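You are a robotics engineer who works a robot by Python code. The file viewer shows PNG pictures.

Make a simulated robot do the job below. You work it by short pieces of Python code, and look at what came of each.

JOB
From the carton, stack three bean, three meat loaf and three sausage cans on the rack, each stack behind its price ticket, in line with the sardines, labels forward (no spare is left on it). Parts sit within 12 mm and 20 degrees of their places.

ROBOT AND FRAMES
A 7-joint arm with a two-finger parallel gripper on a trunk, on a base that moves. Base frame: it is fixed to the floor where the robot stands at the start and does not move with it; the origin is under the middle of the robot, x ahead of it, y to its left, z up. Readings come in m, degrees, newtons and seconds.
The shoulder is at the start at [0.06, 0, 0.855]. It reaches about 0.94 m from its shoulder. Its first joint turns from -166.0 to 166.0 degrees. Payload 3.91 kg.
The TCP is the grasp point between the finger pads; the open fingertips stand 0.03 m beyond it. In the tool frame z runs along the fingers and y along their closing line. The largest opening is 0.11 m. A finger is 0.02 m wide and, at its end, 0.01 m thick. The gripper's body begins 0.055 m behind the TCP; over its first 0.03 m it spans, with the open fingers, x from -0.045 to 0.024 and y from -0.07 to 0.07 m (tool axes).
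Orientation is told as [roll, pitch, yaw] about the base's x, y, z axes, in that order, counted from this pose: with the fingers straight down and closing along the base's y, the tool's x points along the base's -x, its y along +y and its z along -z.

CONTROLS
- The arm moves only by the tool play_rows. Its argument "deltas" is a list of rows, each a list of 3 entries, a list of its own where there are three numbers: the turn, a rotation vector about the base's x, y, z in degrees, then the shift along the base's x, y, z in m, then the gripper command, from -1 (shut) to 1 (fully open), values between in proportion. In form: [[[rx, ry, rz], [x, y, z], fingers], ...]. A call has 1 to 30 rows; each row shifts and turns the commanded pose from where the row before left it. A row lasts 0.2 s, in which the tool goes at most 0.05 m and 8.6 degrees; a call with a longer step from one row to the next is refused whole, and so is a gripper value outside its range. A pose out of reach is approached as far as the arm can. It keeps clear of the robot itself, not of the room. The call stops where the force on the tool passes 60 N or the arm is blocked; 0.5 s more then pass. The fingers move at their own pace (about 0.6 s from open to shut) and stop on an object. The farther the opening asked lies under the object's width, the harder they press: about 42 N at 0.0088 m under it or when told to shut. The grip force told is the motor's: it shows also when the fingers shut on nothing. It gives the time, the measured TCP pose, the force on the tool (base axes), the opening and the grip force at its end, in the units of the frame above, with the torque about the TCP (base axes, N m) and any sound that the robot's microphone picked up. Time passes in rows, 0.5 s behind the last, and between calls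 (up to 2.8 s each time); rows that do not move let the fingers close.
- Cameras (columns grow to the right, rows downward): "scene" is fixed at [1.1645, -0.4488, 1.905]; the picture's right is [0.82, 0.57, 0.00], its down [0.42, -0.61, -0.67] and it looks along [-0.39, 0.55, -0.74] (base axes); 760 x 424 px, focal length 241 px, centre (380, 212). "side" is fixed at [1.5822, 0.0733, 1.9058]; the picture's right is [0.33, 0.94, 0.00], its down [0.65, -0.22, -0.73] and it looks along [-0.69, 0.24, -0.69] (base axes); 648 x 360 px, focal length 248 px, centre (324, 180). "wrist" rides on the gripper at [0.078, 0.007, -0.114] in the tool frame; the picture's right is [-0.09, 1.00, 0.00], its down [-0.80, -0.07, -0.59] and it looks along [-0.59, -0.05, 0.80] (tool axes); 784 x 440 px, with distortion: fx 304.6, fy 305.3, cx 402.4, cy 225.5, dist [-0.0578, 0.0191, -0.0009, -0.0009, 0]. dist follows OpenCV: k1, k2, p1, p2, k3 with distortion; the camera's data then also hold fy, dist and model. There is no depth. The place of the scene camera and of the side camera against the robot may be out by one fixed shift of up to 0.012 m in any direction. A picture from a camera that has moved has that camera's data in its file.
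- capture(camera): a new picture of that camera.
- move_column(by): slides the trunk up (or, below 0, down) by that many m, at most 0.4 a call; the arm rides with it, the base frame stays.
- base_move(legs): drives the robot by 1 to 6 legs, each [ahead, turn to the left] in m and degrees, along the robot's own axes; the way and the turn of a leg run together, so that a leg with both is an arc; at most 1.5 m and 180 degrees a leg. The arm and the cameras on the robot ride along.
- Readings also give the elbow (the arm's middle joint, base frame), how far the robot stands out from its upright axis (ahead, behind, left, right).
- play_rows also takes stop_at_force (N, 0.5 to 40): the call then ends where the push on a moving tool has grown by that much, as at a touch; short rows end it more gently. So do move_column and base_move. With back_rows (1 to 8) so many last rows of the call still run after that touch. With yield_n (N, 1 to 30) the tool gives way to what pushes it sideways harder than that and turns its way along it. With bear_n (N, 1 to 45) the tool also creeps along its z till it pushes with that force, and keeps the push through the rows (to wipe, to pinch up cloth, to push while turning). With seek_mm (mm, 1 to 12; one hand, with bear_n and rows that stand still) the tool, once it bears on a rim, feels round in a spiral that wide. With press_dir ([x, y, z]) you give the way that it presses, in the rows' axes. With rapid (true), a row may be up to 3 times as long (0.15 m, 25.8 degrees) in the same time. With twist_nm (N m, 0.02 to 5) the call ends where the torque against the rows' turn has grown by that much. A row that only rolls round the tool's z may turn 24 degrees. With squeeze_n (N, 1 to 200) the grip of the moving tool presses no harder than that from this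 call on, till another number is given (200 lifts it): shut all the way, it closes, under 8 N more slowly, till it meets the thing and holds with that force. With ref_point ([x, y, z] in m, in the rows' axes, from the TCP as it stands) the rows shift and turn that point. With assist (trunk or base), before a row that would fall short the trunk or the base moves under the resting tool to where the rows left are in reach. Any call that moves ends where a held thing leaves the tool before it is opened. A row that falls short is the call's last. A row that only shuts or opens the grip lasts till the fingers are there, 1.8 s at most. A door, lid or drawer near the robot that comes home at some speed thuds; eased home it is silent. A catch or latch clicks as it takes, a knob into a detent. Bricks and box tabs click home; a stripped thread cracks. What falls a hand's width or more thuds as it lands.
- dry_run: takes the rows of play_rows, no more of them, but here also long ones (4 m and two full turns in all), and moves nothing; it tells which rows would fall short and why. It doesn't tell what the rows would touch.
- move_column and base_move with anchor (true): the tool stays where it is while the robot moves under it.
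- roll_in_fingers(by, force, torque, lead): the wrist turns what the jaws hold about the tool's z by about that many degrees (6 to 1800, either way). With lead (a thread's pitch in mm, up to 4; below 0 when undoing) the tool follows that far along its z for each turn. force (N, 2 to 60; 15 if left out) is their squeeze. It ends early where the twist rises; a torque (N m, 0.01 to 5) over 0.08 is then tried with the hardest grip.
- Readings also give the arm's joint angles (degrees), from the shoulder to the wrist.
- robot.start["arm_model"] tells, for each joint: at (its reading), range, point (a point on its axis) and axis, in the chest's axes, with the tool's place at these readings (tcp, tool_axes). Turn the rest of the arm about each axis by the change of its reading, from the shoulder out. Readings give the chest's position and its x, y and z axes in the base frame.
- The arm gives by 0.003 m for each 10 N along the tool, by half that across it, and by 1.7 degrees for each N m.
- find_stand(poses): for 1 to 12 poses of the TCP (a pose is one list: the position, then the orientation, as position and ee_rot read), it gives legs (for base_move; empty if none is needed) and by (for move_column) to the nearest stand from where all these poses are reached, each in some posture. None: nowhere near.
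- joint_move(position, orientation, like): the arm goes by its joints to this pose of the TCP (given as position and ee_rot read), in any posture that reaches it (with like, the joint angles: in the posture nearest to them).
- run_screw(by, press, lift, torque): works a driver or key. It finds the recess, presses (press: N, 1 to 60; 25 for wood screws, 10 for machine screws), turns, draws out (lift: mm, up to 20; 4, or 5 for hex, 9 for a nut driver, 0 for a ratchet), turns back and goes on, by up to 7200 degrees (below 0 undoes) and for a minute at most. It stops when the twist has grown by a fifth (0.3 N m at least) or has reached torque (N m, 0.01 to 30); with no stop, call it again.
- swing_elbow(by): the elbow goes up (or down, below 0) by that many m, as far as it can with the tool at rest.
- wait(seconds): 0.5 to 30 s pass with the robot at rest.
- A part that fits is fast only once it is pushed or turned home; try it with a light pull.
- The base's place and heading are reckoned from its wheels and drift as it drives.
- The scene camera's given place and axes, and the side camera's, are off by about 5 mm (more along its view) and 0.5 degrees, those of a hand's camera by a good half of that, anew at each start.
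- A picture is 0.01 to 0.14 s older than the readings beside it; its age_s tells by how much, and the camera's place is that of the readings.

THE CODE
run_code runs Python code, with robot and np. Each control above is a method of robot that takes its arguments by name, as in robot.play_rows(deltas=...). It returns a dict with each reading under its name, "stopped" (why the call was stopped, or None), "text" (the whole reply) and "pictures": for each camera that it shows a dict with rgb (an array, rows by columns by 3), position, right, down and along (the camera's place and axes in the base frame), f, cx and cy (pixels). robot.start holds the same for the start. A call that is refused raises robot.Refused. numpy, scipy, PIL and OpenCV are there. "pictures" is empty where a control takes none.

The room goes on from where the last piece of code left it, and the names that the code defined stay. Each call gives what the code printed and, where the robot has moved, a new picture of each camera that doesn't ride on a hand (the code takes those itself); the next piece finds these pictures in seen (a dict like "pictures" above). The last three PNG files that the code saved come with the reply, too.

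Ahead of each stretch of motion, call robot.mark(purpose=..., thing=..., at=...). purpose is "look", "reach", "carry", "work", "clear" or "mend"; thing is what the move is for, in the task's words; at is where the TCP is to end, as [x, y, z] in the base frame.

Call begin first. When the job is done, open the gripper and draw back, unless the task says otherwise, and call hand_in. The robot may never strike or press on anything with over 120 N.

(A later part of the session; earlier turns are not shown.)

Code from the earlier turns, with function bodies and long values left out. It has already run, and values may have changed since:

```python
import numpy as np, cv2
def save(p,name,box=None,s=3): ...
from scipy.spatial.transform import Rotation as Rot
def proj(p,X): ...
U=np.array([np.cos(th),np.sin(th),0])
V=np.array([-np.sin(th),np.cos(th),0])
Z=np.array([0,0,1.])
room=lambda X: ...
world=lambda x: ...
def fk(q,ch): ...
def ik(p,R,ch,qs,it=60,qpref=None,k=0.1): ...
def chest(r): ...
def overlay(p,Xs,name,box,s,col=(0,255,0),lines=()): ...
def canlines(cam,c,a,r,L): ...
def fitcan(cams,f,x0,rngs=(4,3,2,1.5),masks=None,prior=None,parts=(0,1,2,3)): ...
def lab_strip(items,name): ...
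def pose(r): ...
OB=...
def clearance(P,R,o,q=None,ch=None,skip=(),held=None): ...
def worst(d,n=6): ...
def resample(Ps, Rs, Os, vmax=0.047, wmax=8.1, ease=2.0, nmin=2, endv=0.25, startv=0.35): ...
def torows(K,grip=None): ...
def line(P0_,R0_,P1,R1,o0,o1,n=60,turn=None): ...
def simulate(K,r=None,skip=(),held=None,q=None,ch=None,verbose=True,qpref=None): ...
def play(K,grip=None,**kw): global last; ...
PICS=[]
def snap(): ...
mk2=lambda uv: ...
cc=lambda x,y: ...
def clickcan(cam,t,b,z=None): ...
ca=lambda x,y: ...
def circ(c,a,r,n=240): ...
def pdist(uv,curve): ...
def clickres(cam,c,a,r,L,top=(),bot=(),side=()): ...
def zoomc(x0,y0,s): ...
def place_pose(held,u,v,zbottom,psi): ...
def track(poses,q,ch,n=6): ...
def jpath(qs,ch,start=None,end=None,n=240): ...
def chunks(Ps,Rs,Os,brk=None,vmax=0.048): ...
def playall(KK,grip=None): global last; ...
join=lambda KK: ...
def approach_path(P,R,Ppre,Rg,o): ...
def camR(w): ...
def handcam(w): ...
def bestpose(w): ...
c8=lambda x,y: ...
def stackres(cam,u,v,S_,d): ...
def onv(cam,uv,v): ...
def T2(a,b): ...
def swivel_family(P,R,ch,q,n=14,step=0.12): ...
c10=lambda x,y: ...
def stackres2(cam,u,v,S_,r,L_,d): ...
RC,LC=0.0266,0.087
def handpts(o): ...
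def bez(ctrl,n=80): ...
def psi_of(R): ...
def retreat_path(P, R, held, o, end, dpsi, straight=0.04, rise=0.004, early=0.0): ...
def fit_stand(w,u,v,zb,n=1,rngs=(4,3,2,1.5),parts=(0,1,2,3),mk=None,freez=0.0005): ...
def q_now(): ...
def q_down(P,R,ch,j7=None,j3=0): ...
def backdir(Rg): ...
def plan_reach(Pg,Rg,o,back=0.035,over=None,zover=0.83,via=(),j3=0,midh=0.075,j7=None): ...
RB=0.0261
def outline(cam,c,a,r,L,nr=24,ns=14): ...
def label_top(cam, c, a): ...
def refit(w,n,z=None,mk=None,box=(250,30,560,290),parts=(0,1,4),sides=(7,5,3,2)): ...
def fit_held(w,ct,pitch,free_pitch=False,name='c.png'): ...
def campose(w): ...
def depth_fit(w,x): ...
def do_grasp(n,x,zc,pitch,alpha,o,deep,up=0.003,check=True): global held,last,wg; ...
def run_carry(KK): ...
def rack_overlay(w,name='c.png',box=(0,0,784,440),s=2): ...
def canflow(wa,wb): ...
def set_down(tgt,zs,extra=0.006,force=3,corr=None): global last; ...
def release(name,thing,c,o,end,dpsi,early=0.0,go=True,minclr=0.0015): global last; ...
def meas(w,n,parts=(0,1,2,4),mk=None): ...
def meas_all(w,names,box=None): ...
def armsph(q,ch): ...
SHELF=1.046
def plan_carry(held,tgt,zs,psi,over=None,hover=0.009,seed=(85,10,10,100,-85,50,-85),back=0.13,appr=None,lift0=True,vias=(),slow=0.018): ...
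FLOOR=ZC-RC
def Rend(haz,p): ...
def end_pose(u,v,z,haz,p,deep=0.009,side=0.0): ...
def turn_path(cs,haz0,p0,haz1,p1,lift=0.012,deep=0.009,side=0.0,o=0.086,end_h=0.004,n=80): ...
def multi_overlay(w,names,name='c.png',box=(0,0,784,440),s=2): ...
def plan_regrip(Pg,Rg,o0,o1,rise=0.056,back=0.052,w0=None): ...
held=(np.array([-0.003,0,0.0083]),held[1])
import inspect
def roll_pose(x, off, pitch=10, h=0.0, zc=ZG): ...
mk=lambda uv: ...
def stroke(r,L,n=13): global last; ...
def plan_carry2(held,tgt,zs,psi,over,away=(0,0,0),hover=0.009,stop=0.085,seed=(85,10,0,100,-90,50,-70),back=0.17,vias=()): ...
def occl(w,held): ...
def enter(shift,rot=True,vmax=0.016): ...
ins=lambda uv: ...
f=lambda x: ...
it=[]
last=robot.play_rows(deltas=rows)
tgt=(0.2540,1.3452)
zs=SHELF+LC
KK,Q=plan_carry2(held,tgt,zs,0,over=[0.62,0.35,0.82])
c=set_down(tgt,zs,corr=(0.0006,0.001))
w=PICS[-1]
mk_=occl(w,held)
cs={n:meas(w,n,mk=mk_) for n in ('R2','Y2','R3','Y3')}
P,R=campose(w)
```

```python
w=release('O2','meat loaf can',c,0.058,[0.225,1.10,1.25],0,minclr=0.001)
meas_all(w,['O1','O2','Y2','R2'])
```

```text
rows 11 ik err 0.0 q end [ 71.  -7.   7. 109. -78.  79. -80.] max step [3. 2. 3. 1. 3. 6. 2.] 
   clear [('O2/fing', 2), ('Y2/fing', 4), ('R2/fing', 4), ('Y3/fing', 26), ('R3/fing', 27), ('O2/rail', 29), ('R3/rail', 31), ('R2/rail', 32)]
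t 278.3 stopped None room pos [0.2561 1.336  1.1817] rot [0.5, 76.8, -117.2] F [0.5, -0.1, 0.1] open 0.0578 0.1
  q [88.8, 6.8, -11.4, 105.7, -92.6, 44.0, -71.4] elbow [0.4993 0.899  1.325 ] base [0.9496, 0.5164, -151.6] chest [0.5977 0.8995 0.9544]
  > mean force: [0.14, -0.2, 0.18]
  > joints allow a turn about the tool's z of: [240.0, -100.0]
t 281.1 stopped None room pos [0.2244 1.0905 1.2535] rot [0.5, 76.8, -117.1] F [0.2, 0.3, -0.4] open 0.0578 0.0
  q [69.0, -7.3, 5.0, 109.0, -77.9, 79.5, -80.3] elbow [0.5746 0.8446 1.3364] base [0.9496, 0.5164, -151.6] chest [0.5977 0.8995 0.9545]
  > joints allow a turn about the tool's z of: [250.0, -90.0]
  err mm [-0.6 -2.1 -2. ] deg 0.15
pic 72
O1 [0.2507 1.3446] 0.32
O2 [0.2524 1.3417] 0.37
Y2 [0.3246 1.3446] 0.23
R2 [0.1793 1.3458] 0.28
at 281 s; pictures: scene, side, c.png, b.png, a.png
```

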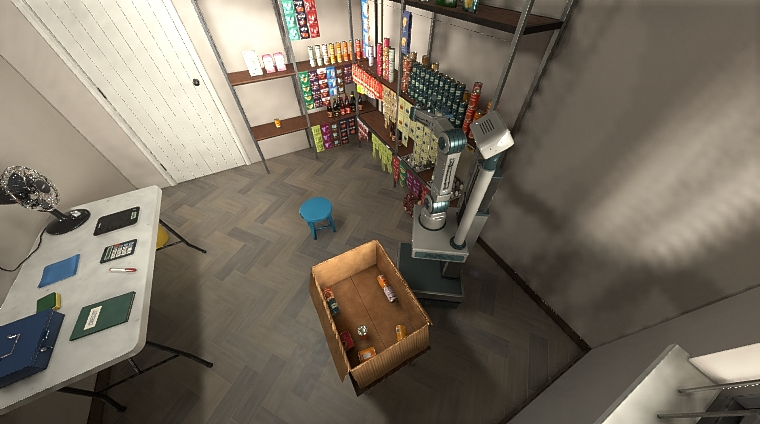

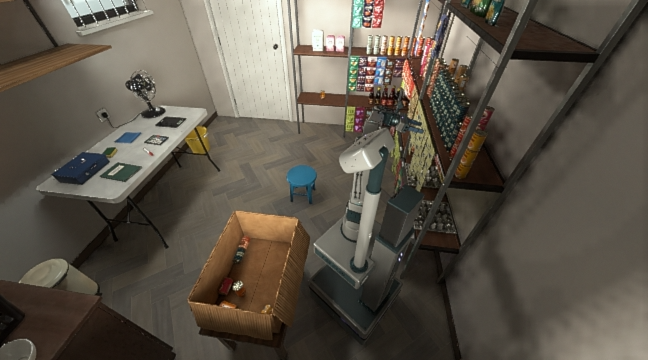

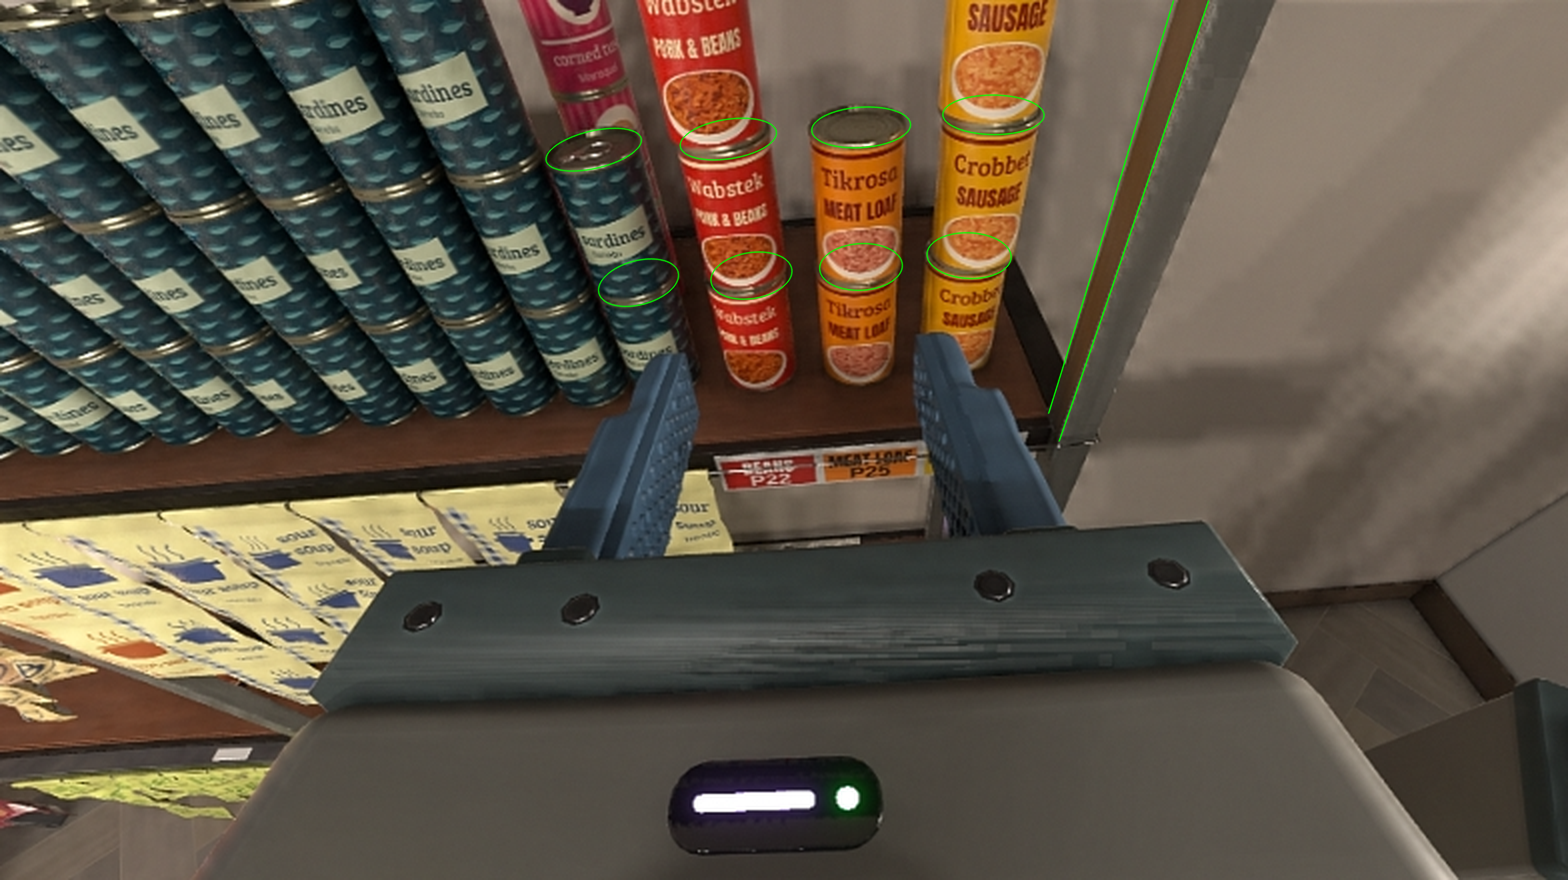

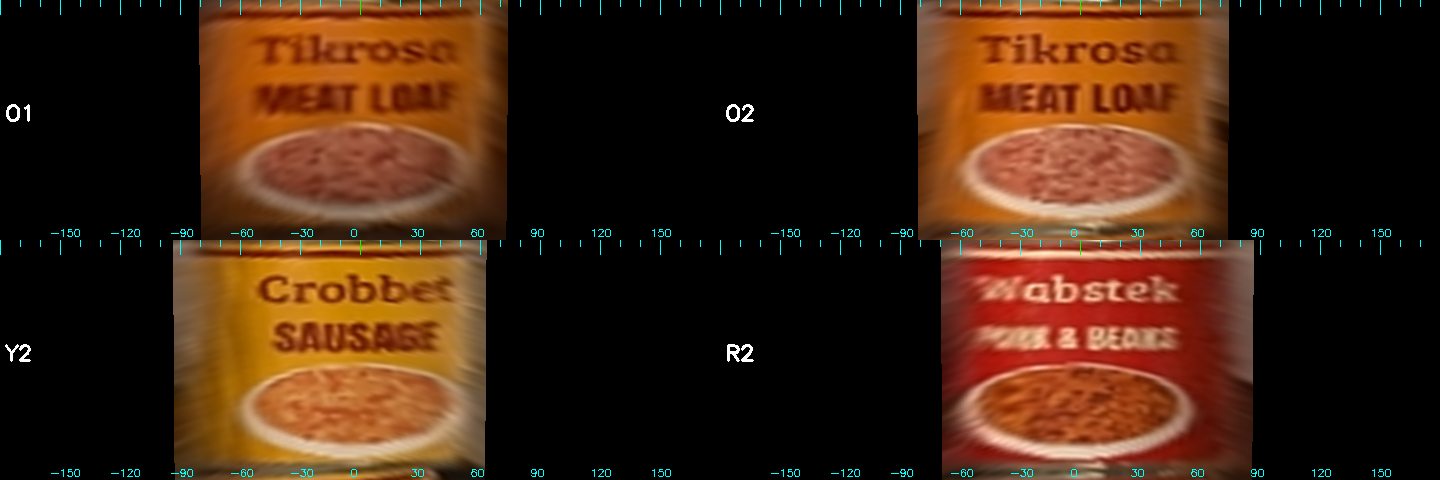

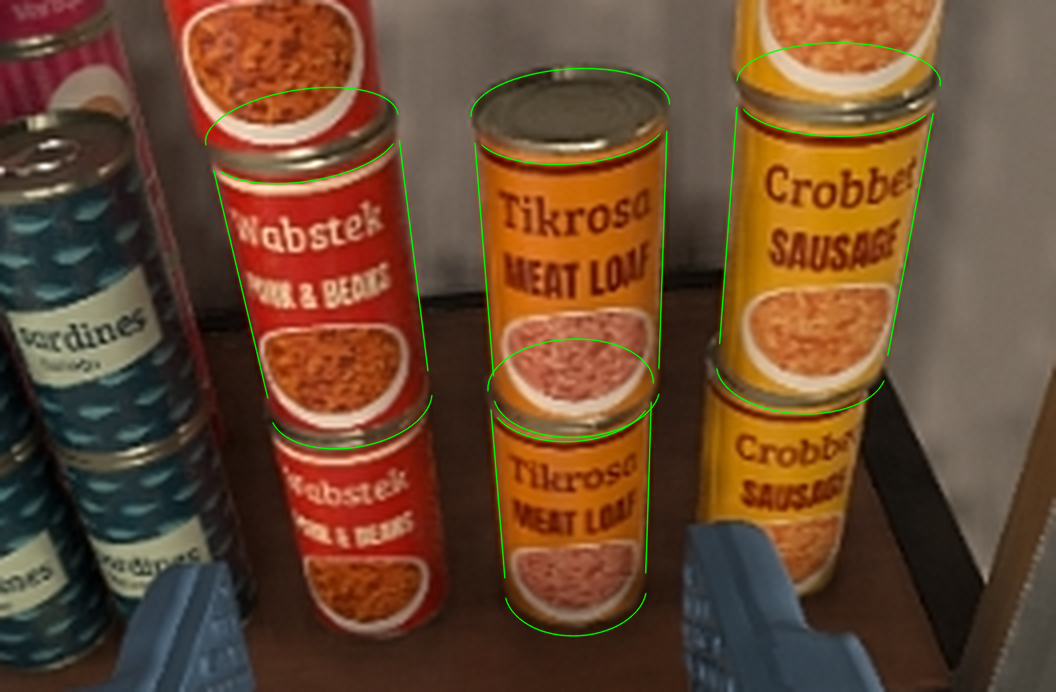

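```python
OB['O2']=('c',np.array([0.2542,1.3438,1.1765]),Z,RC,LC)
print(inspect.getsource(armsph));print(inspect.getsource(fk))
for i,w_ in enumerate(PICS):
    X=world([0.852,0.236,0.50]);d=X-w_['position']
    if d@w_['along']>0.03:
        uv=proj(w_,X)[0]
        if 0<uv[0]<784 and 0<uv[1]<300 and np.linalg.norm(d)<0.6: print(i,uv.round(),np.linalg.norm(d).round(2),room(w_['position']).round(2))
ch=chest(last);print(ch)
def Rtop(xaz,lean):  # tool x toward azimuth xaz, lean toward the camera side
    return Rend(xaz,lean)
def allq(P,R,ch,seed,j3s=(-60,-40,-20,0,20,40,60)):
    out=[]
    for j3 in j3s:
        q=np.radians(seed).copy();qp=q.copy()
        q,e=ik(P,R,ch,q)
        for _ in range(6):
            qp=q.copy();qp[2]=np.radians(j3);q,e=ik(P,R,ch,q,qpref=qp,k=0.5,it=40)
        out.append((j3,q,e))
    return out
chH=(ch[0]+Z*0.2,ch[1])
for xaz,lean in ((90,0),(-90,0),(180,15),(0,-15)):
    R=Rtop(xaz,lean);P=world([0.2535,1.3445,1.307+0.009-0.002])
    print('rack',xaz,lean)
    q0=q_down(P,R,chH) if False else None
    sh=chH[0]+chH[1]@[0.06,0,0];d=chH[1].T@(P-0.205*R[:,2]-sh);az=np.arctan2(d[1],d[0]);x_=chH[1].T@(-R[:,0]);a7=(az-np.arctan2(x_[1],x_[0])+np.pi)%(2*np.pi)-np.pi
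    for j3,q,e in allq(P,R,chH,np.degrees([-az,0.6,0,0.8,0,1.7,a7]),(-40,-20,0,20,40)):
        print('  ',j3,round(e,4),np.degrees(q).round(),worst(clearance(P,R,0.052,q,chH),5))
```

```text
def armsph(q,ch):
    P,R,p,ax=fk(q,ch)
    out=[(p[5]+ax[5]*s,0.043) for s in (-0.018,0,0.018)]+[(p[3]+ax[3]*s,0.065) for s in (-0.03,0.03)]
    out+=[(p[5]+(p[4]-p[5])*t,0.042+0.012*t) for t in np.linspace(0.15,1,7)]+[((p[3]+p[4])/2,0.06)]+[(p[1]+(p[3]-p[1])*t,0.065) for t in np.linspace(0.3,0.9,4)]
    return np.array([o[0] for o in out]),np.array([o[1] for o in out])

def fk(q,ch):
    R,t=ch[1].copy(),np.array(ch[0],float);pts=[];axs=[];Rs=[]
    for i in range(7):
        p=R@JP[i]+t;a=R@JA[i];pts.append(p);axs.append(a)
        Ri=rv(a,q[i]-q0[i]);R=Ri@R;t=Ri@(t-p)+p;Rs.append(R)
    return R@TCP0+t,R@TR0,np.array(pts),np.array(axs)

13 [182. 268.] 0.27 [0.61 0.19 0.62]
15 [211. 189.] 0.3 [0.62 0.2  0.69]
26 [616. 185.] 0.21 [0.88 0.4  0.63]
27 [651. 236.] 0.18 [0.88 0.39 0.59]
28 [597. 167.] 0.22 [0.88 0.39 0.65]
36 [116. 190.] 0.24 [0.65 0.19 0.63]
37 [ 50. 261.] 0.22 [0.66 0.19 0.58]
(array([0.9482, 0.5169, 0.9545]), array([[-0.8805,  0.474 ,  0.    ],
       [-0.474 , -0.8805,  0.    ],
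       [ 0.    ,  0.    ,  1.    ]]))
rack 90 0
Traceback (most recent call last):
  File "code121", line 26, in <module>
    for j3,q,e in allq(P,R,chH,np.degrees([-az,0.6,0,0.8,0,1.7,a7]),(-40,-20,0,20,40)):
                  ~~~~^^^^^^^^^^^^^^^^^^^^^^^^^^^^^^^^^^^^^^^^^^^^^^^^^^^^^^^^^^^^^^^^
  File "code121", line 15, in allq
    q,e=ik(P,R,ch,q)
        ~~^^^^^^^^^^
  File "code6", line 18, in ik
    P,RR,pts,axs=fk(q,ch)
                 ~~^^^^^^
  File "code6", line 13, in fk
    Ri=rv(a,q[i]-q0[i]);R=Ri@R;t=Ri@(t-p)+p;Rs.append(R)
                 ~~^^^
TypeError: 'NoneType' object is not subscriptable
at 281 s; pictures: none, as the robot has not moved
```

```python
am=robot.start['arm_model'];print(type(am),list(am.keys()) if isinstance(am,dict) else len(am))
js=am['joints'] if isinstance(am,dict) and 'joints' in am else am
print(js[0])
q0=np.radians([j['at'] for j in js])
P_,R_=fk(q_now(),chest(last))[:2];print('fk check mm',(P_-pose(last)[0])*1000)
for xaz,lean in ((90,0),(-90,0),(180,15),(0,-15)):
    R=Rtop(xaz,lean);P=world([0.2535,1.3445,1.307+0.009-0.002])
    print('rack',xaz,lean)
    sh=chH[0]+chH[1]@[0.06,0,0];d=chH[1].T@(P-0.205*R[:,2]-sh);az=np.arctan2(d[1],d[0]);x_=chH[1].T@(-R[:,0]);a7=(az-np.arctan2(x_[1],x_[0])+np.pi)%(2*np.pi)-np.pi
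    for j3,q,e in allq(P,R,chH,np.degrees([-az,0.6,0,0.8,0,1.7,a7]),(-40,-20,0,20,40)):
        print('  ',j3,round(e,4),np.degrees(q).round(),worst(clearance(P,R,0.052,q,chH),5))
it=[]
for i in (13,26,27,28,36,37):
    x,e=fitcan([PICS[i]],lambda x:(world([x[0],x[1],FLOOR+LC/2]),Z,RB,LC),[0.852,0.236],prior=np.array([.006,.006]),rngs=(7,5,3,2,1.5),parts=(0,1,2),masks=[ins]);print(i,x,round(e,2))
    it.append((str(i),PICS[i],world([x[0],x[1],FLOOR+LC/2]),Z))
lab_strip(it,'b.png')
overlay(PICS[26],[],'a.png',(500,80,784,300),4,lines=canlines(PICS[26],*it[1][2:],RB,LC))
```

```text
<class 'dict'> ['at', 'range', 'point', 'axis', 'slides', 'tcp', 'tool_axes']
Traceback (most recent call last):
  File "code122", line 3, in <module>
    print(js[0])
          ~~^^^
KeyError: 0
at 281 s; pictures: none, as the robot has not moved
```

```python
print(am['at'],am['slides'])
q0=np.radians(am['at'])
P_,R_=fk(q_now(),chest(last))[:2];print('fk check mm',(P_-pose(last)[0])*1000)
for xaz,lean in ((90,0),(-90,0),(180,15),(0,-15)):
    R=Rtop(xaz,lean);P=world([0.2535,1.3445,1.307+0.009-0.002])
    print('rack',xaz,lean)
    sh=chH[0]+chH[1]@[0.06,0,0];d=chH[1].T@(P-0.205*R[:,2]-sh);az=np.arctan2(d[1],d[0]);x_=chH[1].T@(-R[:,0]);a7=(az-np.arctan2(x_[1],x_[0])+np.pi)%(2*np.pi)-np.pi
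    for j3,q,e in allq(P,R,chH,np.degrees([-az,0.6,0,0.8,0,1.7,a7]),(-40,-20,0,20,40)):
        print('  ',j3,round(e,4),np.degrees(q).round(),worst(clearance(P,R,0.052,q,chH),5))
it=[]
for i in (13,26,27,28,36,37):
    x,e=fitcan([PICS[i]],lambda x:(world([x[0],x[1],FLOOR+LC/2]),Z,RB,LC),[0.852,0.236],prior=np.array([.006,.006]),rngs=(7,5,3,2,1.5),parts=(0,1,2),masks=[ins]);print(i,x,round(e,2))
    it.append((str(i),PICS[i],world([x[0],x[1],FLOOR+LC/2]),Z))
lab_strip(it,'b.png')
overlay(PICS[26],[],'a.png',(500,80,784,300),4,lines=canlines(PICS[26],*it[1][2:],RB,LC))
```

```text
[44.73, 20.02, 12.33, 133.62, -9.24, 27.08, -24.89] [False, False, False, False, False, False, False]
fk check mm [ 0. -0. -0.]
rack 90 0
   -40 0.0 [  95.   37.  -40.   52.   23.   97. -160.] [('Y3/fing', 9), ('R3/fing', 12), ('post/arm', 33), ('upper/arm', 53), ('wire/arm', 56)]
   -20 0.0 [ 104.   34.  -20.   52.   11.   95. -154.] [('Y3/fing', 9), ('R3/fing', 12), ('post/arm', 18), ('upper/arm', 53), ('wire/arm', 53)]
   0 0.0 [ 114.   33.    0.   52.    0.   95. -148.] [('post/arm', 4), ('Y3/fing', 9), ('R3/fing', 12), ('wire/arm', 52), ('upper/arm', 53)]
   20 0.0 [ 124.   34.   20.   52.  -11.   95. -142.] [('post/arm', -10), ('Y3/fing', 9), ('R3/fing', 12), ('upper/arm', 53), ('wire/arm', 53)]
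   40 0.0 [ 133.   37.   40.   52.  -23.   97. -136.] [('post/arm', -23), ('Y3/fing', 9), ('R3/fing', 12), ('upper/arm', 53), ('wire/arm', 57)]
rack -90 0
   -40 0.0 [ 95.  37. -40.  52.  23.  97.  20.] [('Y3/fing', 9), ('R3/fing', 12), ('post/arm', 33), ('upper/arm', 53), ('wire/arm', 56)]
   -20 0.0 [104.  34. -20.  52.  11.  95.  26.] [('Y3/fing', 9), ('R3/fing', 12), ('post/arm', 18), ('upper/arm', 53), ('wire/arm', 53)]
   0 0.0 [114.  33.   0.  52.  -0.  95.  32.] [('post/arm', 4), ('Y3/fing', 9), ('R3/fing', 12), ('wire/arm', 52), ('upper/arm', 53)]
   20 0.0 [124.  34.  20.  52. -11.  95.  38.] [('post/arm', -10), ('Y3/fing', 9), ('R3/fing', 12), ('upper/arm', 53), ('wire/arm', 53)]
   40 0.0 [133.  37.  40.  52. -23.  97.  44.] [('post/arm', -23), ('Y3/fing', 9), ('R3/fing', 12), ('upper/arm', 53), ('wire/arm', 57)]
rack 180 15
   -40 0.0 [ 95.  44. -40.  41.  13. 108. 112.] [('Y3/fing', 33), ('R3/fing', 42), ('R3/rail', 55), ('upper/arm', 56), ('O2/fing', 63)]
   -20 0.0 [102.  41. -20.  41.  -0. 107. 118.] [('Y3/fing', 33), ('R3/fing', 42), ('post/arm', 51), ('R3/rail', 55), ('upper/arm', 56)]
   0 0.0 [110.  40.  -0.  41. -13. 108. 123.] [('Y3/fing', 33), ('post/arm', 35), ('R3/fing', 42), ('R3/rail', 55), ('upper/arm', 56)]
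   20 0.0 [117.  41.  20.  41. -25. 109. 129.] [('post/arm', 19), ('Y3/fing', 33), ('R3/fing', 42), ('R3/rail', 55), ('upper/arm', 56)]
   40 0.0 [124.  44.  40.  41. -38. 112. 134.] [('post/arm', 0), ('Y3/fing', 33), ('R3/fing', 42), ('R3/rail', 55), ('upper/arm', 57)]
rack 0 -15
   -40 0.0 [ 95.  44. -40.  41.  13. 108. -68.] [('Y3/fing', 33), ('R3/fing', 42), ('R3/box', 51), ('R3/rail', 55), ('upper/arm', 56)]
   -20 0.0 [102.  41. -20.  41.  -0. 107. -62.] [('Y3/fing', 33), ('R3/fing', 42), ('post/arm', 51), ('R3/box', 51), ('R3/rail', 55)]
   0 0.0 [110.  40.  -0.  41. -13. 108. -57.] [('Y3/fing', 33), ('post/arm', 35), ('R3/fing', 42), ('R3/box', 51), ('R3/rail', 55)]
   20 0.0 [117.  41.  20.  41. -25. 109. -51.] [('post/arm', 19), ('Y3/fing', 33), ('R3/fing', 42), ('R3/box', 51), ('R3/rail', 55)]
   40 0.0 [124.  44.  40.  41. -38. 112. -46.] [('post/arm', 0), ('Y3/fing', 33), ('R3/fing', 42), ('R3/box', 51), ('R3/rail', 55)]
13 [0.8578 0.2404] 0.19
26 [0.8555 0.2377] 0.25
27 [0.8491 0.2192] 0.41
28 [0.8558 0.2345] 0.52
36 [0.8631 0.2419] 0.34
37 [0.8518 0.2369] 0.03
at 281 s; pictures: b.png, a.png
```

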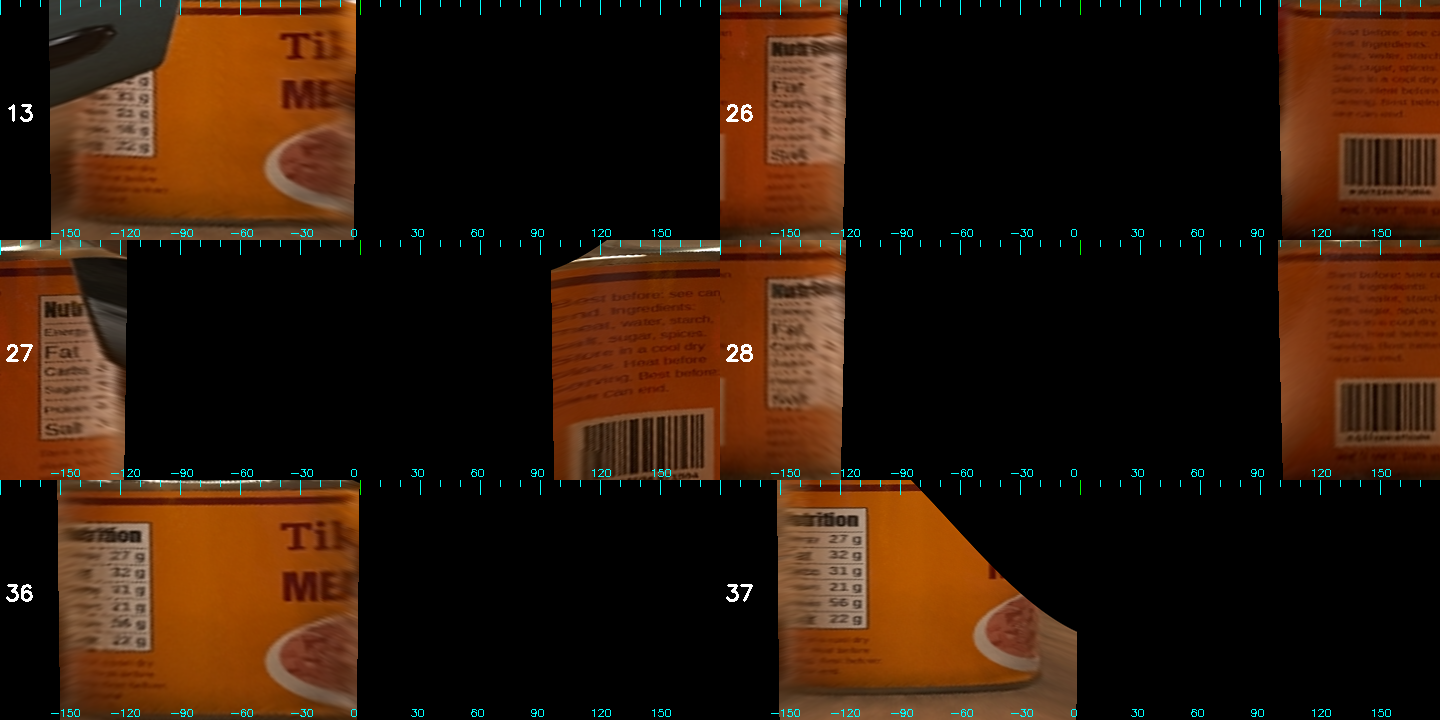

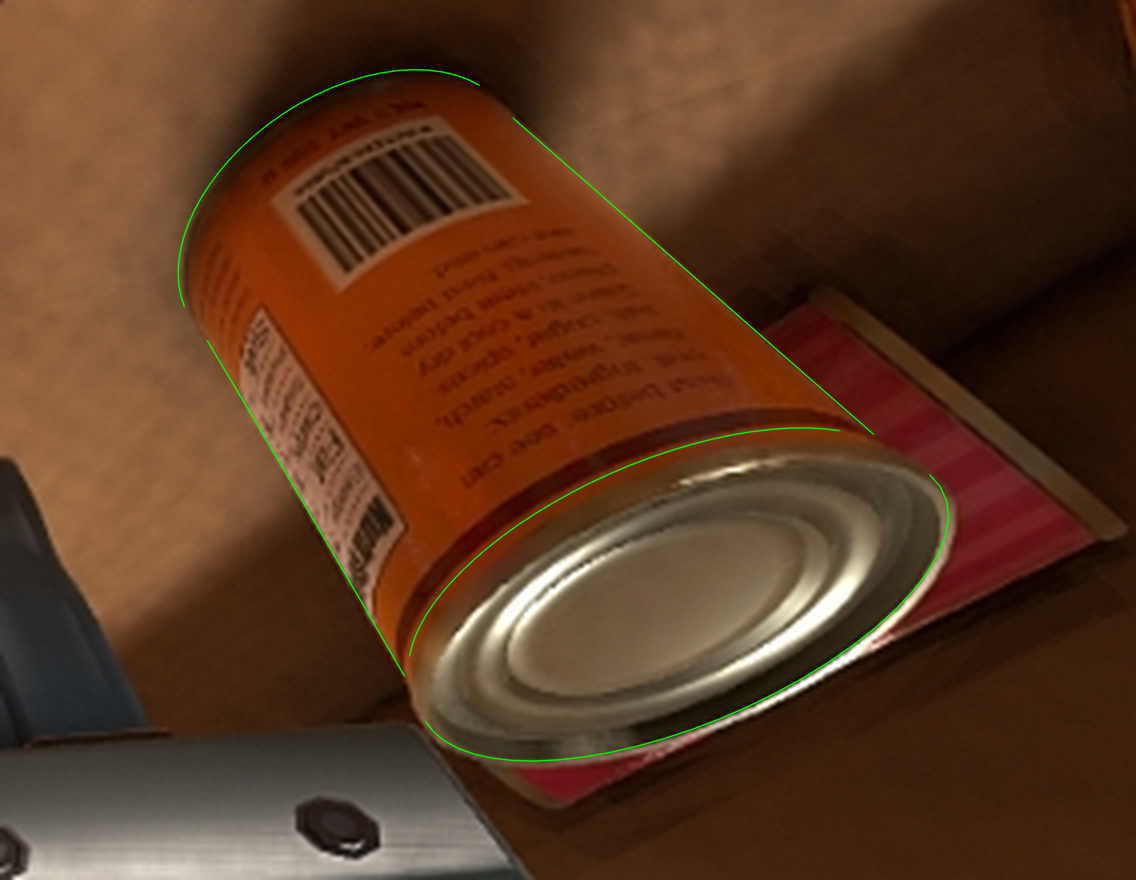

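```python
OB['oU']=('c',np.array([0.857,0.238,FLOOR+LC/2]),Z,RC,LC)
OB['pink']=('c',np.array([0.835,0.156,0.492]),np.array([1.,0,0]),0.037,0.075)
def seedq(P,R,ch,j3=0):
    sh=ch[0]+ch[1]@[0.06,0,0];d=ch[1].T@(P-0.205*R[:,2]-sh);az=np.arctan2(d[1],d[0]);x_=ch[1].T@(-R[:,0]);a7=(az-np.arctan2(x_[1],x_[0])+np.pi)%(2*np.pi)-np.pi
    return allq(P,R,ch,np.degrees([-az,1.0,0,0.8,0,1.4,np.clip(a7,-2.8,2.8)]),(j3,))[0][1:]
def top_reach(Pg,Rg,o,j3,over,back=0.05):
    ch=chest(last);P,R=pose(last);Ppre=Pg+Z*back
    qpre,e=seedq(Ppre,Rg,ch,j3);assert e<1e-3,e
    ups=track([(Ppre+Z*0.07,Rg),(world(over),Rg)],qpre,ch)
    Ps,Rs,t=jpath([q_now()]+ups[::-1]+[qpre],ch,(P,R),(Ppre,Rg))
    Os=last['opening']+(o-last['opening'])*np.clip((t-0.1)*6,0,1)
    dist=np.r_[np.cumsum(np.linalg.norm(np.diff(Ps,axis=0),axis=1)[::-1])[::-1],0]
    KK=chunks(Ps,Rs,Os,brk=int(np.argmax(Ps[:,2]<over[2]+0.02)),vmax=np.interp(dist,[0,0.1],[0.03,0.048]));print([len(k)-1 for k in KK])
    Q=simulate(join(KK));Q2=simulate(resample(*line(Ppre,Rg,Pg,Rg,o,o),vmax=0.02),q=np.radians(Q[-1]))
    return KK,np.radians(Q2[-1])
def top_carry(P,R,qn,ch,held,Pf,Rf,j3,over,stop=0.09,hover=0.010):
    Pe=Pf+Z*(hover+0.004)-V*stop
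    lift=track([(P+Z*0.05,R),(world(over),R)],qn,ch)
    qe,e=seedq(Pe,Rf,ch,j3);assert e<1e-3,e
    outs=[qe]+track([(Pe-V*0.09+Z*0.002-U*0.005,Rf)],qe,ch)
    Ps,Rs,t=jpath([qn]+lift+outs[::-1],ch,(P,R),(Pe,Rf),n=400)
    dd=np.linalg.norm(np.diff(Ps,axis=0),axis=1);dist=np.r_[np.cumsum(dd[::-1])[::-1],0]
    KK=chunks(Ps,Rs,np.full(len(Ps),0.052),vmax=np.interp(dist,[0.0,0.12],[0.025,0.048]));print([len(k)-1 for k in KK])
    Q=simulate(join(KK),q=qn,ch=ch,held=held)
    simulate(resample(*line(Pe,Rf,Pf+Z*hover,Rf,0.052,0.052),vmax=0.015),q=np.radians(Q[-1]),ch=ch,held=held)
    return KK,Q
TOP=FLOOR+LC
for xaz,lean in ((-90,0),(90,0),(180,12),(0,-12)):
    print('=====',xaz,lean)
    try:
        Rg=Rtop(xaz+13,lean);Pg=world([0.857,0.238,TOP+0.0])
        KK,qg=top_reach(Pg,Rg,0.070,25,[0.80,0.28,0.85])
        hT=(Rg.T@(world([0.857,0.238,FLOOR+LC/2])-Pg),Rg.T@Z)
        Rf=Rtop(xaz,lean);Pf=world([0.2535,1.3445,SHELF+2.5*LC])-Rf@hT[0]
        sv=OB.pop('oU')
        try: KK2,Q=top_carry(Pg+Z*0.2,Rg,qg,chH,hT,Pf,Rf,-30,[0.80,0.29,0.90])
        finally: OB['oU']=sv
    except Exception as e: print('fail',repr(e))
```

```text
===== -90 0
[28, 9]
rows 37 ik err 0.0 q end [ -42.   87.   47.   49.  -56.   61. -146.] max step [5. 5. 3. 5. 3. 2. 4.] 
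   clear [('w-v/cam', 14), ('oU/fing', 23), ('pink/fing', 57), ('w-v/j7', 76), ('w-v/arm', 80), ('w-v/rail', 82), ('o5/fing', 85), ('w+u/rail', 94)]
rows 5 ik err 0.0 q end [ -44.   94.   46.   42.  -57.   60. -149.] max step [1. 2. 0. 2. 0. 0. 1.] 
   clear [('oU/fing', 8), ('w-v/cam', 15), ('pink/fing', 29), ('oU/rail', 55), ('o5/fing', 55), ('floor/fing', 58), ('oU/box', 58), ('w-v/arm', 65)]
[30, 30]
rows 60 ik err 0.0643 q end [ 84.  22. -35.  73.  12.  89.  28.] max step [ 5.  7.  4. 11.  4.  2.  5.] 
   clear [('wire/arm', 38), ('O2/can', 39), ('upper/arm', 45), ('post/rail', 58), ('post/arm', 60), ('R3/fing', 62), ('R3/can', 63), ('Y3/fing', 63)]
rows 9 ik err 0.0 q end [ 98.  36. -34.  52.  19.  97.  22.] max step [2. 2. 0. 4. 1. 1. 1.] 
   clear [('Y3/fing', 9), ('O2/can', 11), ('R3/fing', 12), ('Y3/can', 18), ('R3/can', 21), ('R2/can', 21), ('Y2/can', 23), ('post/arm', 29)]
===== 90 0
[28, 9]
rows 37 ik err 0.0 q end [-44.  86.  41.  49. -50.  59.  32.] max step [5. 5. 3. 5. 3. 2. 5.] 
   clear [('oU/fing', 23), ('pink/fing', 57), ('w-v/box', 70), ('w-v/j7', 76), ('w-v/arm', 81), ('w-v/rail', 82), ('o5/fing', 85), ('w+u/rail', 94)]
rows 5 ik err 0.0 q end [-46.  92.  41.  42. -50.  58.  30.] max step [1. 2. 0. 2. 0. 0. 1.] 
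   clear [('oU/fing', 8), ('pink/fing', 29), ('oU/rail', 55), ('o5/fing', 55), ('floor/fing', 58), ('oU/box', 58), ('w-v/arm', 65), ('w-v/box', 71)]
[20, 17]
rows 37 ik err 0.0 q end [  94.   20.  -20.   73.    7.   88. -148.] max step [ 6.  7.  6. 11.  4.  3. 13.] 
   clear [('wire/arm', 38), ('O2/can', 39), ('upper/arm', 44), ('post/arm', 55), ('post/rail', 57), ('R3/fing', 62), ('R3/can', 63), ('Y3/fing', 63)]
rows 9 ik err 0.0 q end [ 104.   34.  -20.   52.   11.   96. -154.] max step [1. 2. 0. 4. 1. 1. 1.] 
   clear [('Y3/fing', 9), ('O2/can', 11), ('R3/fing', 12), ('Y3/can', 18), ('post/arm', 19), ('R3/can', 21), ('R2/can', 21), ('Y2/can', 23)]
===== 180 12
[28, 9]
rows 37 ik err 0.0 q end [-39.  86.  43.  52. -41.  53. -66.] max step [5. 5. 3. 4. 4. 2. 2.] 
   clear [('oU/fing', 21), ('pink/fing', 42), ('w-v/rail', 48), ('w-v/fing', 66), ('w-v/j7', 70), ('w-v/arm', 70), ('w-v/cam', 78), ('w-v/box', 98)]
rows 5 ik err 0.0 q end [-41.  92.  43.  45. -41.  52. -69.] max step [1. 2. 0. 2. 0. 0. 1.] 
   clear [('pink/fing', 6), ('oU/fing', 8), ('w-v/rail', 49), ('oU/rail', 50), ('floor/fing', 57), ('w-v/arm', 57), ('oU/box', 62), ('pink/rail', 63)]
[30, 30]
rows 60 ik err 0.0338 q end [ 80.  28. -41.  67.   7.  97. 118.] max step [ 6.  7.  4. 11.  3.  2.  5.] 
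   clear [('O2/can', 39), ('wire/arm', 40), ('upper/arm', 46), ('Y3/fing', 53), ('R3/fing', 56), ('R3/can', 63), ('Y3/can', 64), ('R2/can', 64)]
rows 9 ik err 0.0 q end [ 96.  42. -38.  42.  14. 106. 112.] max step [2. 2. 0. 4. 1. 2. 1.] 
   clear [('O2/can', 11), ('Y3/can', 18), ('R3/can', 21), ('R2/can', 21), ('Y2/can', 23), ('Y3/fing', 29), ('R3/fing', 39), ('wire/arm', 42)]
===== 0 -12
[28, 9]
rows 37 ik err 0.0 q end [-41.  84.  37.  52. -33.  51. 111.] max step [5. 5. 3. 4. 3. 2. 8.] 
   clear [('oU/fing', 21), ('pink/fing', 42), ('w-v/rail', 48), ('w-v/fing', 66), ('w-v/j7', 70), ('w-v/arm', 71), ('w+u/cam', 79), ('w-v/box', 83)]
rows 5 ik err 0.0 q end [-42.  90.  37.  45. -33.  50. 109.] max step [1. 2. 0. 2. 0. 0. 1.] 
   clear [('pink/fing', 6), ('oU/fing', 8), ('w-v/rail', 49), ('oU/rail', 50), ('oU/box', 53), ('floor/fing', 57), ('w-v/arm', 58), ('pink/rail', 63)]
[19, 17]
rows 36 ik err 0.0 q end [ 95.  24. -16.  67.  -3.  97. -54.] max step [ 6.  7.  5. 11.  2.  4. 10.] 
   clear [('O2/can', 39), ('wire/arm', 40), ('post/cam', 42), ('upper/arm', 46), ('Y3/fing', 53), ('R3/fing', 56), ('R3/can', 63), ('Y3/can', 64)]
rows 9 ik err 0.0 q end [104.  39. -16.  42.  -0. 105. -61.] max step [1. 3. 0. 4. 0. 2. 1.] 
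   clear [('O2/can', 11), ('Y3/can', 18), ('R3/can', 21), ('R2/can', 21), ('Y2/can', 23), ('Y3/fing', 29), ('R3/fing', 39), ('post/cam', 42)]
at 281 s; pictures: none, as the robot has not moved
```

```python
def cart_carry(P,R,Pe,Rf,ctrl,yawb=0,tilt=(0,0),n=300):
    Ps=bez([P]+[world(c_) for c_ in ctrl]+[Pe],n);s=np.r_[0,np.cumsum(np.linalg.norm(np.diff(Ps,axis=0),axis=1))];s/=s[-1]
    a=np.clip((s-0.12)/0.8,0,1);bump=np.sin(np.pi*a)**2;sm=a*a*(3-2*a)
    rv_=Rot.from_matrix(Rf@R.T).as_rotvec()
    Rs=np.array([Rot.from_rotvec(np.radians(world([tilt[0]*b_,tilt[1]*b_,yawb*b_]))).as_matrix()@Rot.from_rotvec(rv_*x_).as_matrix()@R for b_,x_ in zip(bump,sm)])
    return Ps,Rs
for lean in (0,-4):
    Rg=Rtop(103,lean);Pg=world([0.857,0.238,TOP+0.003])
    for j3r in (0,25):
        print('== lean',lean,'j3',j3r)
        KK,qg=top_reach(Pg,Rg,0.070,j3r,[0.80,0.28,0.85])
    hT=(Rg.T@(world([0.857,0.238,FLOOR+LC/2])-Pg),Rg.T@Z)
    Rf=Rtop(90,lean);Pf=world([0.2535,1.3445,SHELF+2.5*LC])-Rf@hT[0];Pe=Pf+Z*0.014-V*0.09
    sv=OB.pop('oU')
    try:
        for nm,ctrl,kw in (('a',[(0.85,0.24,1.0),(0.35,0.2,1.1),(-0.02,0.6,1.3),(0.25,0.95,1.33)],{}),
                           ('b',[(0.85,0.24,1.0),(0.35,0.2,1.1),(-0.02,0.6,1.3),(0.25,0.95,1.33)],dict(yawb=25)),
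                           ('c',[(0.85,0.24,1.0),(0.35,0.2,1.1),(-0.02,0.6,1.3),(0.25,0.95,1.33)],dict(yawb=-25)),
                           ('d',[(0.85,0.24,1.0),(0.35,0.3,1.1),(0.1,0.6,1.2),(0.25,0.95,1.33)],{}),
                           ('e',[(0.85,0.24,1.1),(0.35,0.1,1.3),(-0.1,0.6,1.33),(0.25,0.95,1.33)],{})):
            Ps,Rs=cart_carry(Pg+Z*0.2,Rg,Pe,Rf,ctrl,**kw)
            K=resample(Ps,Rs,np.full(len(Ps),0.052));print(nm,end=' ')
            Q=simulate(K,q=qg,ch=chH,held=hT,verbose=False)
            qf=track([(Pf+Z*0.01,Rf)],np.radians(Q[-1]),chH)[0];print(len(K),Q[-1].round(),np.abs(np.diff(Q,axis=0)).max(0).round(),np.degrees(qf).round(),worst({k:v for k,v in clearance(Pf,Rf,0.052,qf,chH).items() if k[1]=='arm'},2))
    finally: OB['oU']=sv
```

```text
== lean 0 j3 0
[28, 9]
rows 37 ik err 0.0 q end [-45.  84.  38.  49. -46.  58.  31.] max step [6. 5. 3. 5. 4. 2. 6.] 
   clear [('oU/fing', 25), ('pink/fing', 60), ('w-v/box', 70), ('w-v/j7', 76), ('w-v/rail', 82), ('w-v/arm', 83), ('o5/fing', 87), ('w+u/rail', 94)]
rows 5 ik err 0.0 q end [-47.  91.  37.  42. -47.  57.  29.] max step [1. 2. 0. 2. 0. 0. 1.] 
   clear [('oU/fing', 8), ('pink/fing', 30), ('o5/fing', 56), ('oU/rail', 58), ('floor/fing', 61), ('oU/box', 61), ('w-v/arm', 66), ('w-v/box', 71)]
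== lean 0 j3 25
[28, 9]
rows 37 ik err 0.0 q end [-44.  85.  41.  49. -50.  59.  32.] max step [5. 5. 3. 5. 3. 2. 5.] 
   clear [('oU/fing', 25), ('pink/fing', 60), ('w-v/box', 70), ('w-v/j7', 76), ('w-v/rail', 82), ('w-v/arm', 82), ('o5/fing', 87), ('w+u/rail', 94)]
rows 5 ik err 0.0 q end [-46.  92.  41.  42. -50.  58.  30.] max step [1. 2. 0. 2. 0. 0. 1.] 
   clear [('oU/fing', 8), ('pink/fing', 30), ('o5/fing', 56), ('oU/rail', 58), ('floor/fing', 61), ('oU/box', 61), ('w-v/arm', 66), ('w-v/box', 71)]
a 38 [ 154.   44.   90.   73.  -45.  102. -110.] [21.  6. 11.  7.  6.  3. 11.] [ 143.   50.   82.   51.  -54.  109. -123.] [('post/arm', -54), ('upper/arm', 47)]
b 38 [ 153.   49.   97.   73.  -51.  106. -106.] [11.  6.  5.  7.  3.  3.  7.] [ 143.   54.   89.   51.  -60.  111. -121.] [('post/arm', -60), ('upper/arm', 47)]
c 38 [ 124.   20.   22.   73.   -7.   89. -137.] [ 8.  6.  5.  7.  4.  2. 11.] [ 124.   34.   20.   51.  -11.   96. -142.] [('post/arm', -9), ('upper/arm', 47)]
d 36 [ 153.   52.  101.   73.  -55.  109. -104.] [20.  6. 12.  8.  5.  4. 10.] [ 143.   56.   93.   51.  -64.  113. -120.] [('post/arm', -62), ('upper/arm', 47)]
e 40 [ 138.   23.   44.   73.  -16.   90. -130.] [10.  6.  4.  6.  4.  2. 10.] [ 132.   37.   41.   51.  -23.   98. -136.] [('post/arm', -23), ('upper/arm', 47)]
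== lean -4 j3 0
[28, 9]
rows 37 ik err 0.0 q end [-47.  87.  39.  42. -44.  65.  27.] max step [6. 5. 3. 5. 4. 1. 6.] 
   clear [('oU/fing', 25), ('pink/fing', 60), ('w-v/box', 63), ('w-v/j7', 67), ('w-v/arm', 71), ('w-v/rail', 74), ('o5/fing', 87), ('w+u/rail', 93)]
rows 5 ik err 0.0 q end [-49.  94.  39.  33. -44.  65.  24.] max step [1. 3. 0. 3. 0. 0. 1.] 
   clear [('oU/fing', 8), ('pink/fing', 31), ('w-v/arm', 53), ('oU/rail', 56), ('o5/fing', 56), ('oU/box', 59), ('floor/fing', 60), ('w-v/box', 64)]
== lean -4 j3 25
[28, 9]
rows 37 ik err 0.0 q end [-46.  88.  42.  42. -47.  66.  28.] max step [5. 5. 3. 5. 3. 1. 5.] 
   clear [('oU/fing', 25), ('pink/fing', 60), ('w-v/box', 63), ('w-v/j7', 67), ('w-v/arm', 71), ('w-v/rail', 74), ('o5/fing', 87), ('w+u/rail', 92)]
rows 5 ik err 0.0 q end [-48.  95.  42.  33. -48.  65.  25.] max step [1. 2. 0. 3. 0. 0. 1.] 
   clear [('oU/fing', 8), ('pink/fing', 31), ('w-v/arm', 53), ('oU/rail', 56), ('o5/fing', 56), ('oU/box', 59), ('floor/fing', 60), ('w-v/box', 64)]
a 38 [ 133.   20.   35.   76.  -14.   86. -133.] [10.  6.  6.  8.  5.  1. 11.] [ 130.   33.   32.   56.  -20.   92. -138.] [('post/arm', -13), ('upper/arm', 47)]
b 38 [ 155.   44.   93.   76.  -49.  101. -108.] [13.  6.  7.  8.  3.  2.  7.] [ 145.   50.   85.   56.  -57.  106. -121.] [('post/arm', -47), ('upper/arm', 46)]
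c 38 [ 121.   18.   19.   76.   -8.   85. -137.] [ 8.  6.  4.  8.  3.  1. 11.] [ 122.   31.   17.   56.  -11.   91. -142.] [('post/arm', -1), ('wire/arm', 46)]
d 36 [ 124.   18.   22.   76.  -10.   85. -136.] [16. 12. 11. 10. 13.  2. 21.] [ 124.   32.   21.   56.  -13.   91. -141.] [('post/arm', -4), ('wire/arm', 46)]
e 40 [ 131.   19.   33.   76.  -13.   85. -133.] [8. 6. 4. 6. 3. 2. 9.] [ 129.   33.   31.   56.  -19.   92. -138.] [('post/arm', -11), ('upper/arm', 47)]
at 281 s; pictures: none, as the robot has not moved
```

```python
def top_carry(P,R,qn,ch,held,Pf,Rf,j3,over,stop=0.09,hover=0.010,vias=(),verbose=True):
    Pe=Pf+Z*(hover+0.004)-V*stop
    lift=track([(world(over),R)],qn,ch) if over is not None else []
    qe,e=seedq(Pe,Rf,ch,j3);assert e<1e-3,e
    outs=[qe]+track([(Pe-V*0.09-U*0.012,Rf)],qe,ch)
    Ps,Rs,t=jpath([qn]+lift+[np.radians(v_) for v_ in vias]+outs[::-1],ch,(P,R),(Pe,Rf),n=400)
    dd=np.linalg.norm(np.diff(Ps,axis=0),axis=1);dist=np.r_[np.cumsum(dd[::-1])[::-1],0]
    KK=chunks(Ps,Rs,np.full(len(Ps),0.052),vmax=np.interp(dist,[0.0,0.12],[0.025,0.048]))
    Q=simulate(join(KK),q=qn,ch=ch,held=held,verbose=verbose)
    qf=track([(Pf+Z*hover,Rf)],np.radians(Q[-1]),ch)[0]
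    print([len(k)-1 for k in KK],Q[-1].round(),np.degrees(qf).round(),worst({k:v for k,v in clearance(Pf+Z*hover,Rf,0.052,qf,ch).items() if k[1]=='arm'},3))
    return KK,Q
lean=-3
Rg=Rtop(103,lean);Pg=world([0.857,0.238,TOP+0.002])
KK,qg=top_reach(Pg,Rg,0.070,10,[0.80,0.28,0.85])
hT=(Rg.T@(world([0.857,0.238,FLOOR+LC/2])-Pg),Rg.T@Z)
Rf=Rtop(90,lean);Pf=world([0.2535,1.3445,SHELF+2.5*LC])-Rf@hT[0]
sv=OB.pop('oU')
try:
    for j3 in (-30,-45,-60,-75):
        KK2,Q=top_carry(Pg+Z*0.2,Rg,qg,chH,hT,Pf,Rf,j3,[0.81,0.28,0.88])
    print(Q[::3].round());print([room(k[0]).round(3).tolist() for k in join(KK2)[::3]])
finally: OB['oU']=sv
```

```text
[28, 9]
rows 37 ik err 0.0 q end [-46.  87.  40.  44. -46.  64.  29.] max step [6. 5. 3. 5. 4. 1. 5.] 
   clear [('oU/fing', 24), ('pink/fing', 59), ('w-v/box', 65), ('w-v/j7', 70), ('w-v/arm', 73), ('w-v/rail', 76), ('o5/fing', 86), ('w+u/rail', 93)]
rows 5 ik err 0.0 q end [-48.  94.  40.  35. -46.  63.  26.] max step [1. 2. 0. 3. 0. 0. 1.] 
   clear [('oU/fing', 8), ('pink/fing', 31), ('oU/rail', 56), ('o5/fing', 56), ('w-v/arm', 56), ('oU/box', 59), ('floor/fing', 60), ('w-v/box', 66)]
rows 37 ik err 0.0 q end [  93.   18.  -21.   75.    5.   85. -147.] max step [ 6.  7.  5. 11.  3.  2. 11.] 
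   clear [('wire/arm', 38), ('O2/can', 39), ('upper/arm', 43), ('post/rail', 57), ('R3/fing', 60), ('post/arm', 61), ('Y3/fing', 62), ('R3/can', 63)]
[20, 17] [  93.   18.  -21.   75.    5.   85. -147.] [ 103.   32.  -21.   55.   10.   92. -154.] [('post/arm', 24), ('wire/arm', 47), ('upper/arm', 48)]
rows 37 ik err 0.0 q end [  91.   19.  -24.   75.    6.   85. -147.] max step [ 6.  7.  5. 11.  4.  2. 11.] 
   clear [('wire/arm', 37), ('O2/can', 39), ('upper/arm', 43), ('post/rail', 57), ('R3/fing', 60), ('post/arm', 61), ('Y3/fing', 62), ('R3/can', 63)]
[20, 17] [  91.   19.  -24.   75.    6.   85. -147.] [ 101.   32.  -24.   55.   11.   92. -154.] [('post/arm', 25), ('wire/arm', 48), ('upper/arm', 48)]
rows 36 ik err 0.0 q end [  93.   18.  -20.   75.    5.   85. -147.] max step [ 6.  8.  5. 12.  4.  2. 12.] 
   clear [('wire/arm', 36), ('O2/can', 39), ('upper/arm', 43), ('post/rail', 57), ('R3/fing', 60), ('post/arm', 61), ('Y3/fing', 62), ('R3/can', 63)]
[19, 17] [  93.   18.  -20.   75.    5.   85. -147.] [ 103.   32.  -21.   55.   10.   92. -154.] [('post/arm', 23), ('wire/arm', 47), ('upper/arm', 48)]
rows 37 ik err 0.0 q end [ 101.   18.  -10.   75.    1.   85. -144.] max step [ 7.  7.  4. 11.  4.  2. 13.] 
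   clear [('wire/arm', 36), ('O2/can', 39), ('upper/arm', 43), ('post/rail', 57), ('post/arm', 58), ('R3/fing', 60), ('Y3/fing', 62), ('R3/can', 63)]
[20, 17] [ 101.   18.  -10.   75.    1.   85. -144.] [ 108.   31.  -11.   55.    4.   92. -151.] [('post/arm', 16), ('wire/arm', 47), ('upper/arm', 48)]
[[ -48.   94.   40.   35.  -46.   63.   26.]
 [ -40.   78.   41.   59.  -45.   59.   33.]
 [ -29.   60.   40.   87.  -47.   58.   37.]
 [ -20.   50.   37.  103.  -49.   60.   34.]
 [  -9.   41.   35.  114.  -49.   64.   27.]
 [   5.   32.   33.  121.  -46.   67.   14.]
 [  23.   23.   30.  126.  -39.   69.   -6.]
 [  36.   16.   27.  127.  -33.   69.  -24.]
 [  56.    8.   20.  124.  -21.   71.  -58.]
 [  74.    4.    9.  116.   -9.   74.  -93.]
 [  85.    3.    0.  104.   -3.   78. -117.]
 [  94.    8.   -7.   88.   -1.   82. -134.]
 [ 100.   17.  -10.   76.    1.   85. -143.]]
[[0.857, 0.238, 0.744], [0.84, 0.256, 0.838], [0.747, 0.317, 0.914], [0.625, 0.376, 0.945], [0.507, 0.44, 0.978], [0.403, 0.522, 1.019], [0.323, 0.625, 1.065], [0.289, 0.697, 1.093], [0.255, 0.811, 1.137], [0.233, 0.932, 1.193], [0.232, 1.048, 1.262], [0.241, 1.164, 1.323], [0.252, 1.249, 1.324]]
at 281 s; pictures: none, as the robot has not moved
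```

```python
KK,qg=top_reach(Pg,Rg,0.070,10,[0.81,0.28,0.83],back=0.048)
print(robot.dry_run(deltas=torows(KK[0]))['text'][:400])
robot.mark(purpose='reach',thing='meat loaf can',at=Pg.tolist())
playall(KK)
w=snap()
mk_=occl(w,(np.array([0,0,-1.]),np.array([1.,0,0])))
fu=lambda x:(world([x[0],x[1],FLOOR+LC/2]),Z,RB,LC)
x,e=fitcan([w],fu,[0.857,0.238],prior=np.array([.006,.006]),rngs=(7,5,3,2,1.5),parts=(0,1,2),masks=[mk_]);print(x,e)
overlay(w,[],'a.png',(0,0,784,440),2,lines=canlines(w,*fu(x)));lab_strip([('oU',w,*fu(x)[:2])],'b.png')
print(room(campose(w)[0]))
```

```text
[28, 8]
rows 36 ik err 0.0 q end [-46.  87.  40.  43. -46.  64.  29.] max step [6. 6. 3. 6. 4. 1. 6.] 
   clear [('oU/fing', 22), ('pink/fing', 58), ('w-v/box', 65), ('w-v/j7', 70), ('w-v/arm', 72), ('w-v/rail', 76), ('o5/fing', 85), ('w+u/rail', 93)]
rows 5 ik err 0.0 q end [-48.  94.  40.  35. -46.  63.  26.] max step [1. 2. 0. 3. 0. 0. 1.] 
   clear [('oU/fing', 8), ('pink/fing', 31), ('oU/rail', 56), ('o5/fing', 56), ('w-v/arm', 56), ('oU/box', 59), ('floor/fing', 60), ('w-v/box', 66)]
every row is in reach
t 289.5 stopped None room pos [0.8594 0.2389 0.5917] rot [0.3, 3.1, -105.0] F [-0.5, 0.1, 0.6] open 0.0696 0.1
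  q [-46.3, 86.8, 38.9, 43.1, -44.1, 63.3, 28.2] elbow [0.6681 0.485  0.9482] base [0.9497, 0.5164, -151.6] chest [0.5966 0.8977 0.9542]
  > joints allow a turn about the tool's z of: [150.0, -200.0]
  err mm [ 2.4  0.9 -0.2] deg 0.38
pic 73
[0.8578 0.2369] 0.2217194694939946
[0.857  0.2385 0.5918]
at 289 s; pictures: scene, side, a.png, b.png
```

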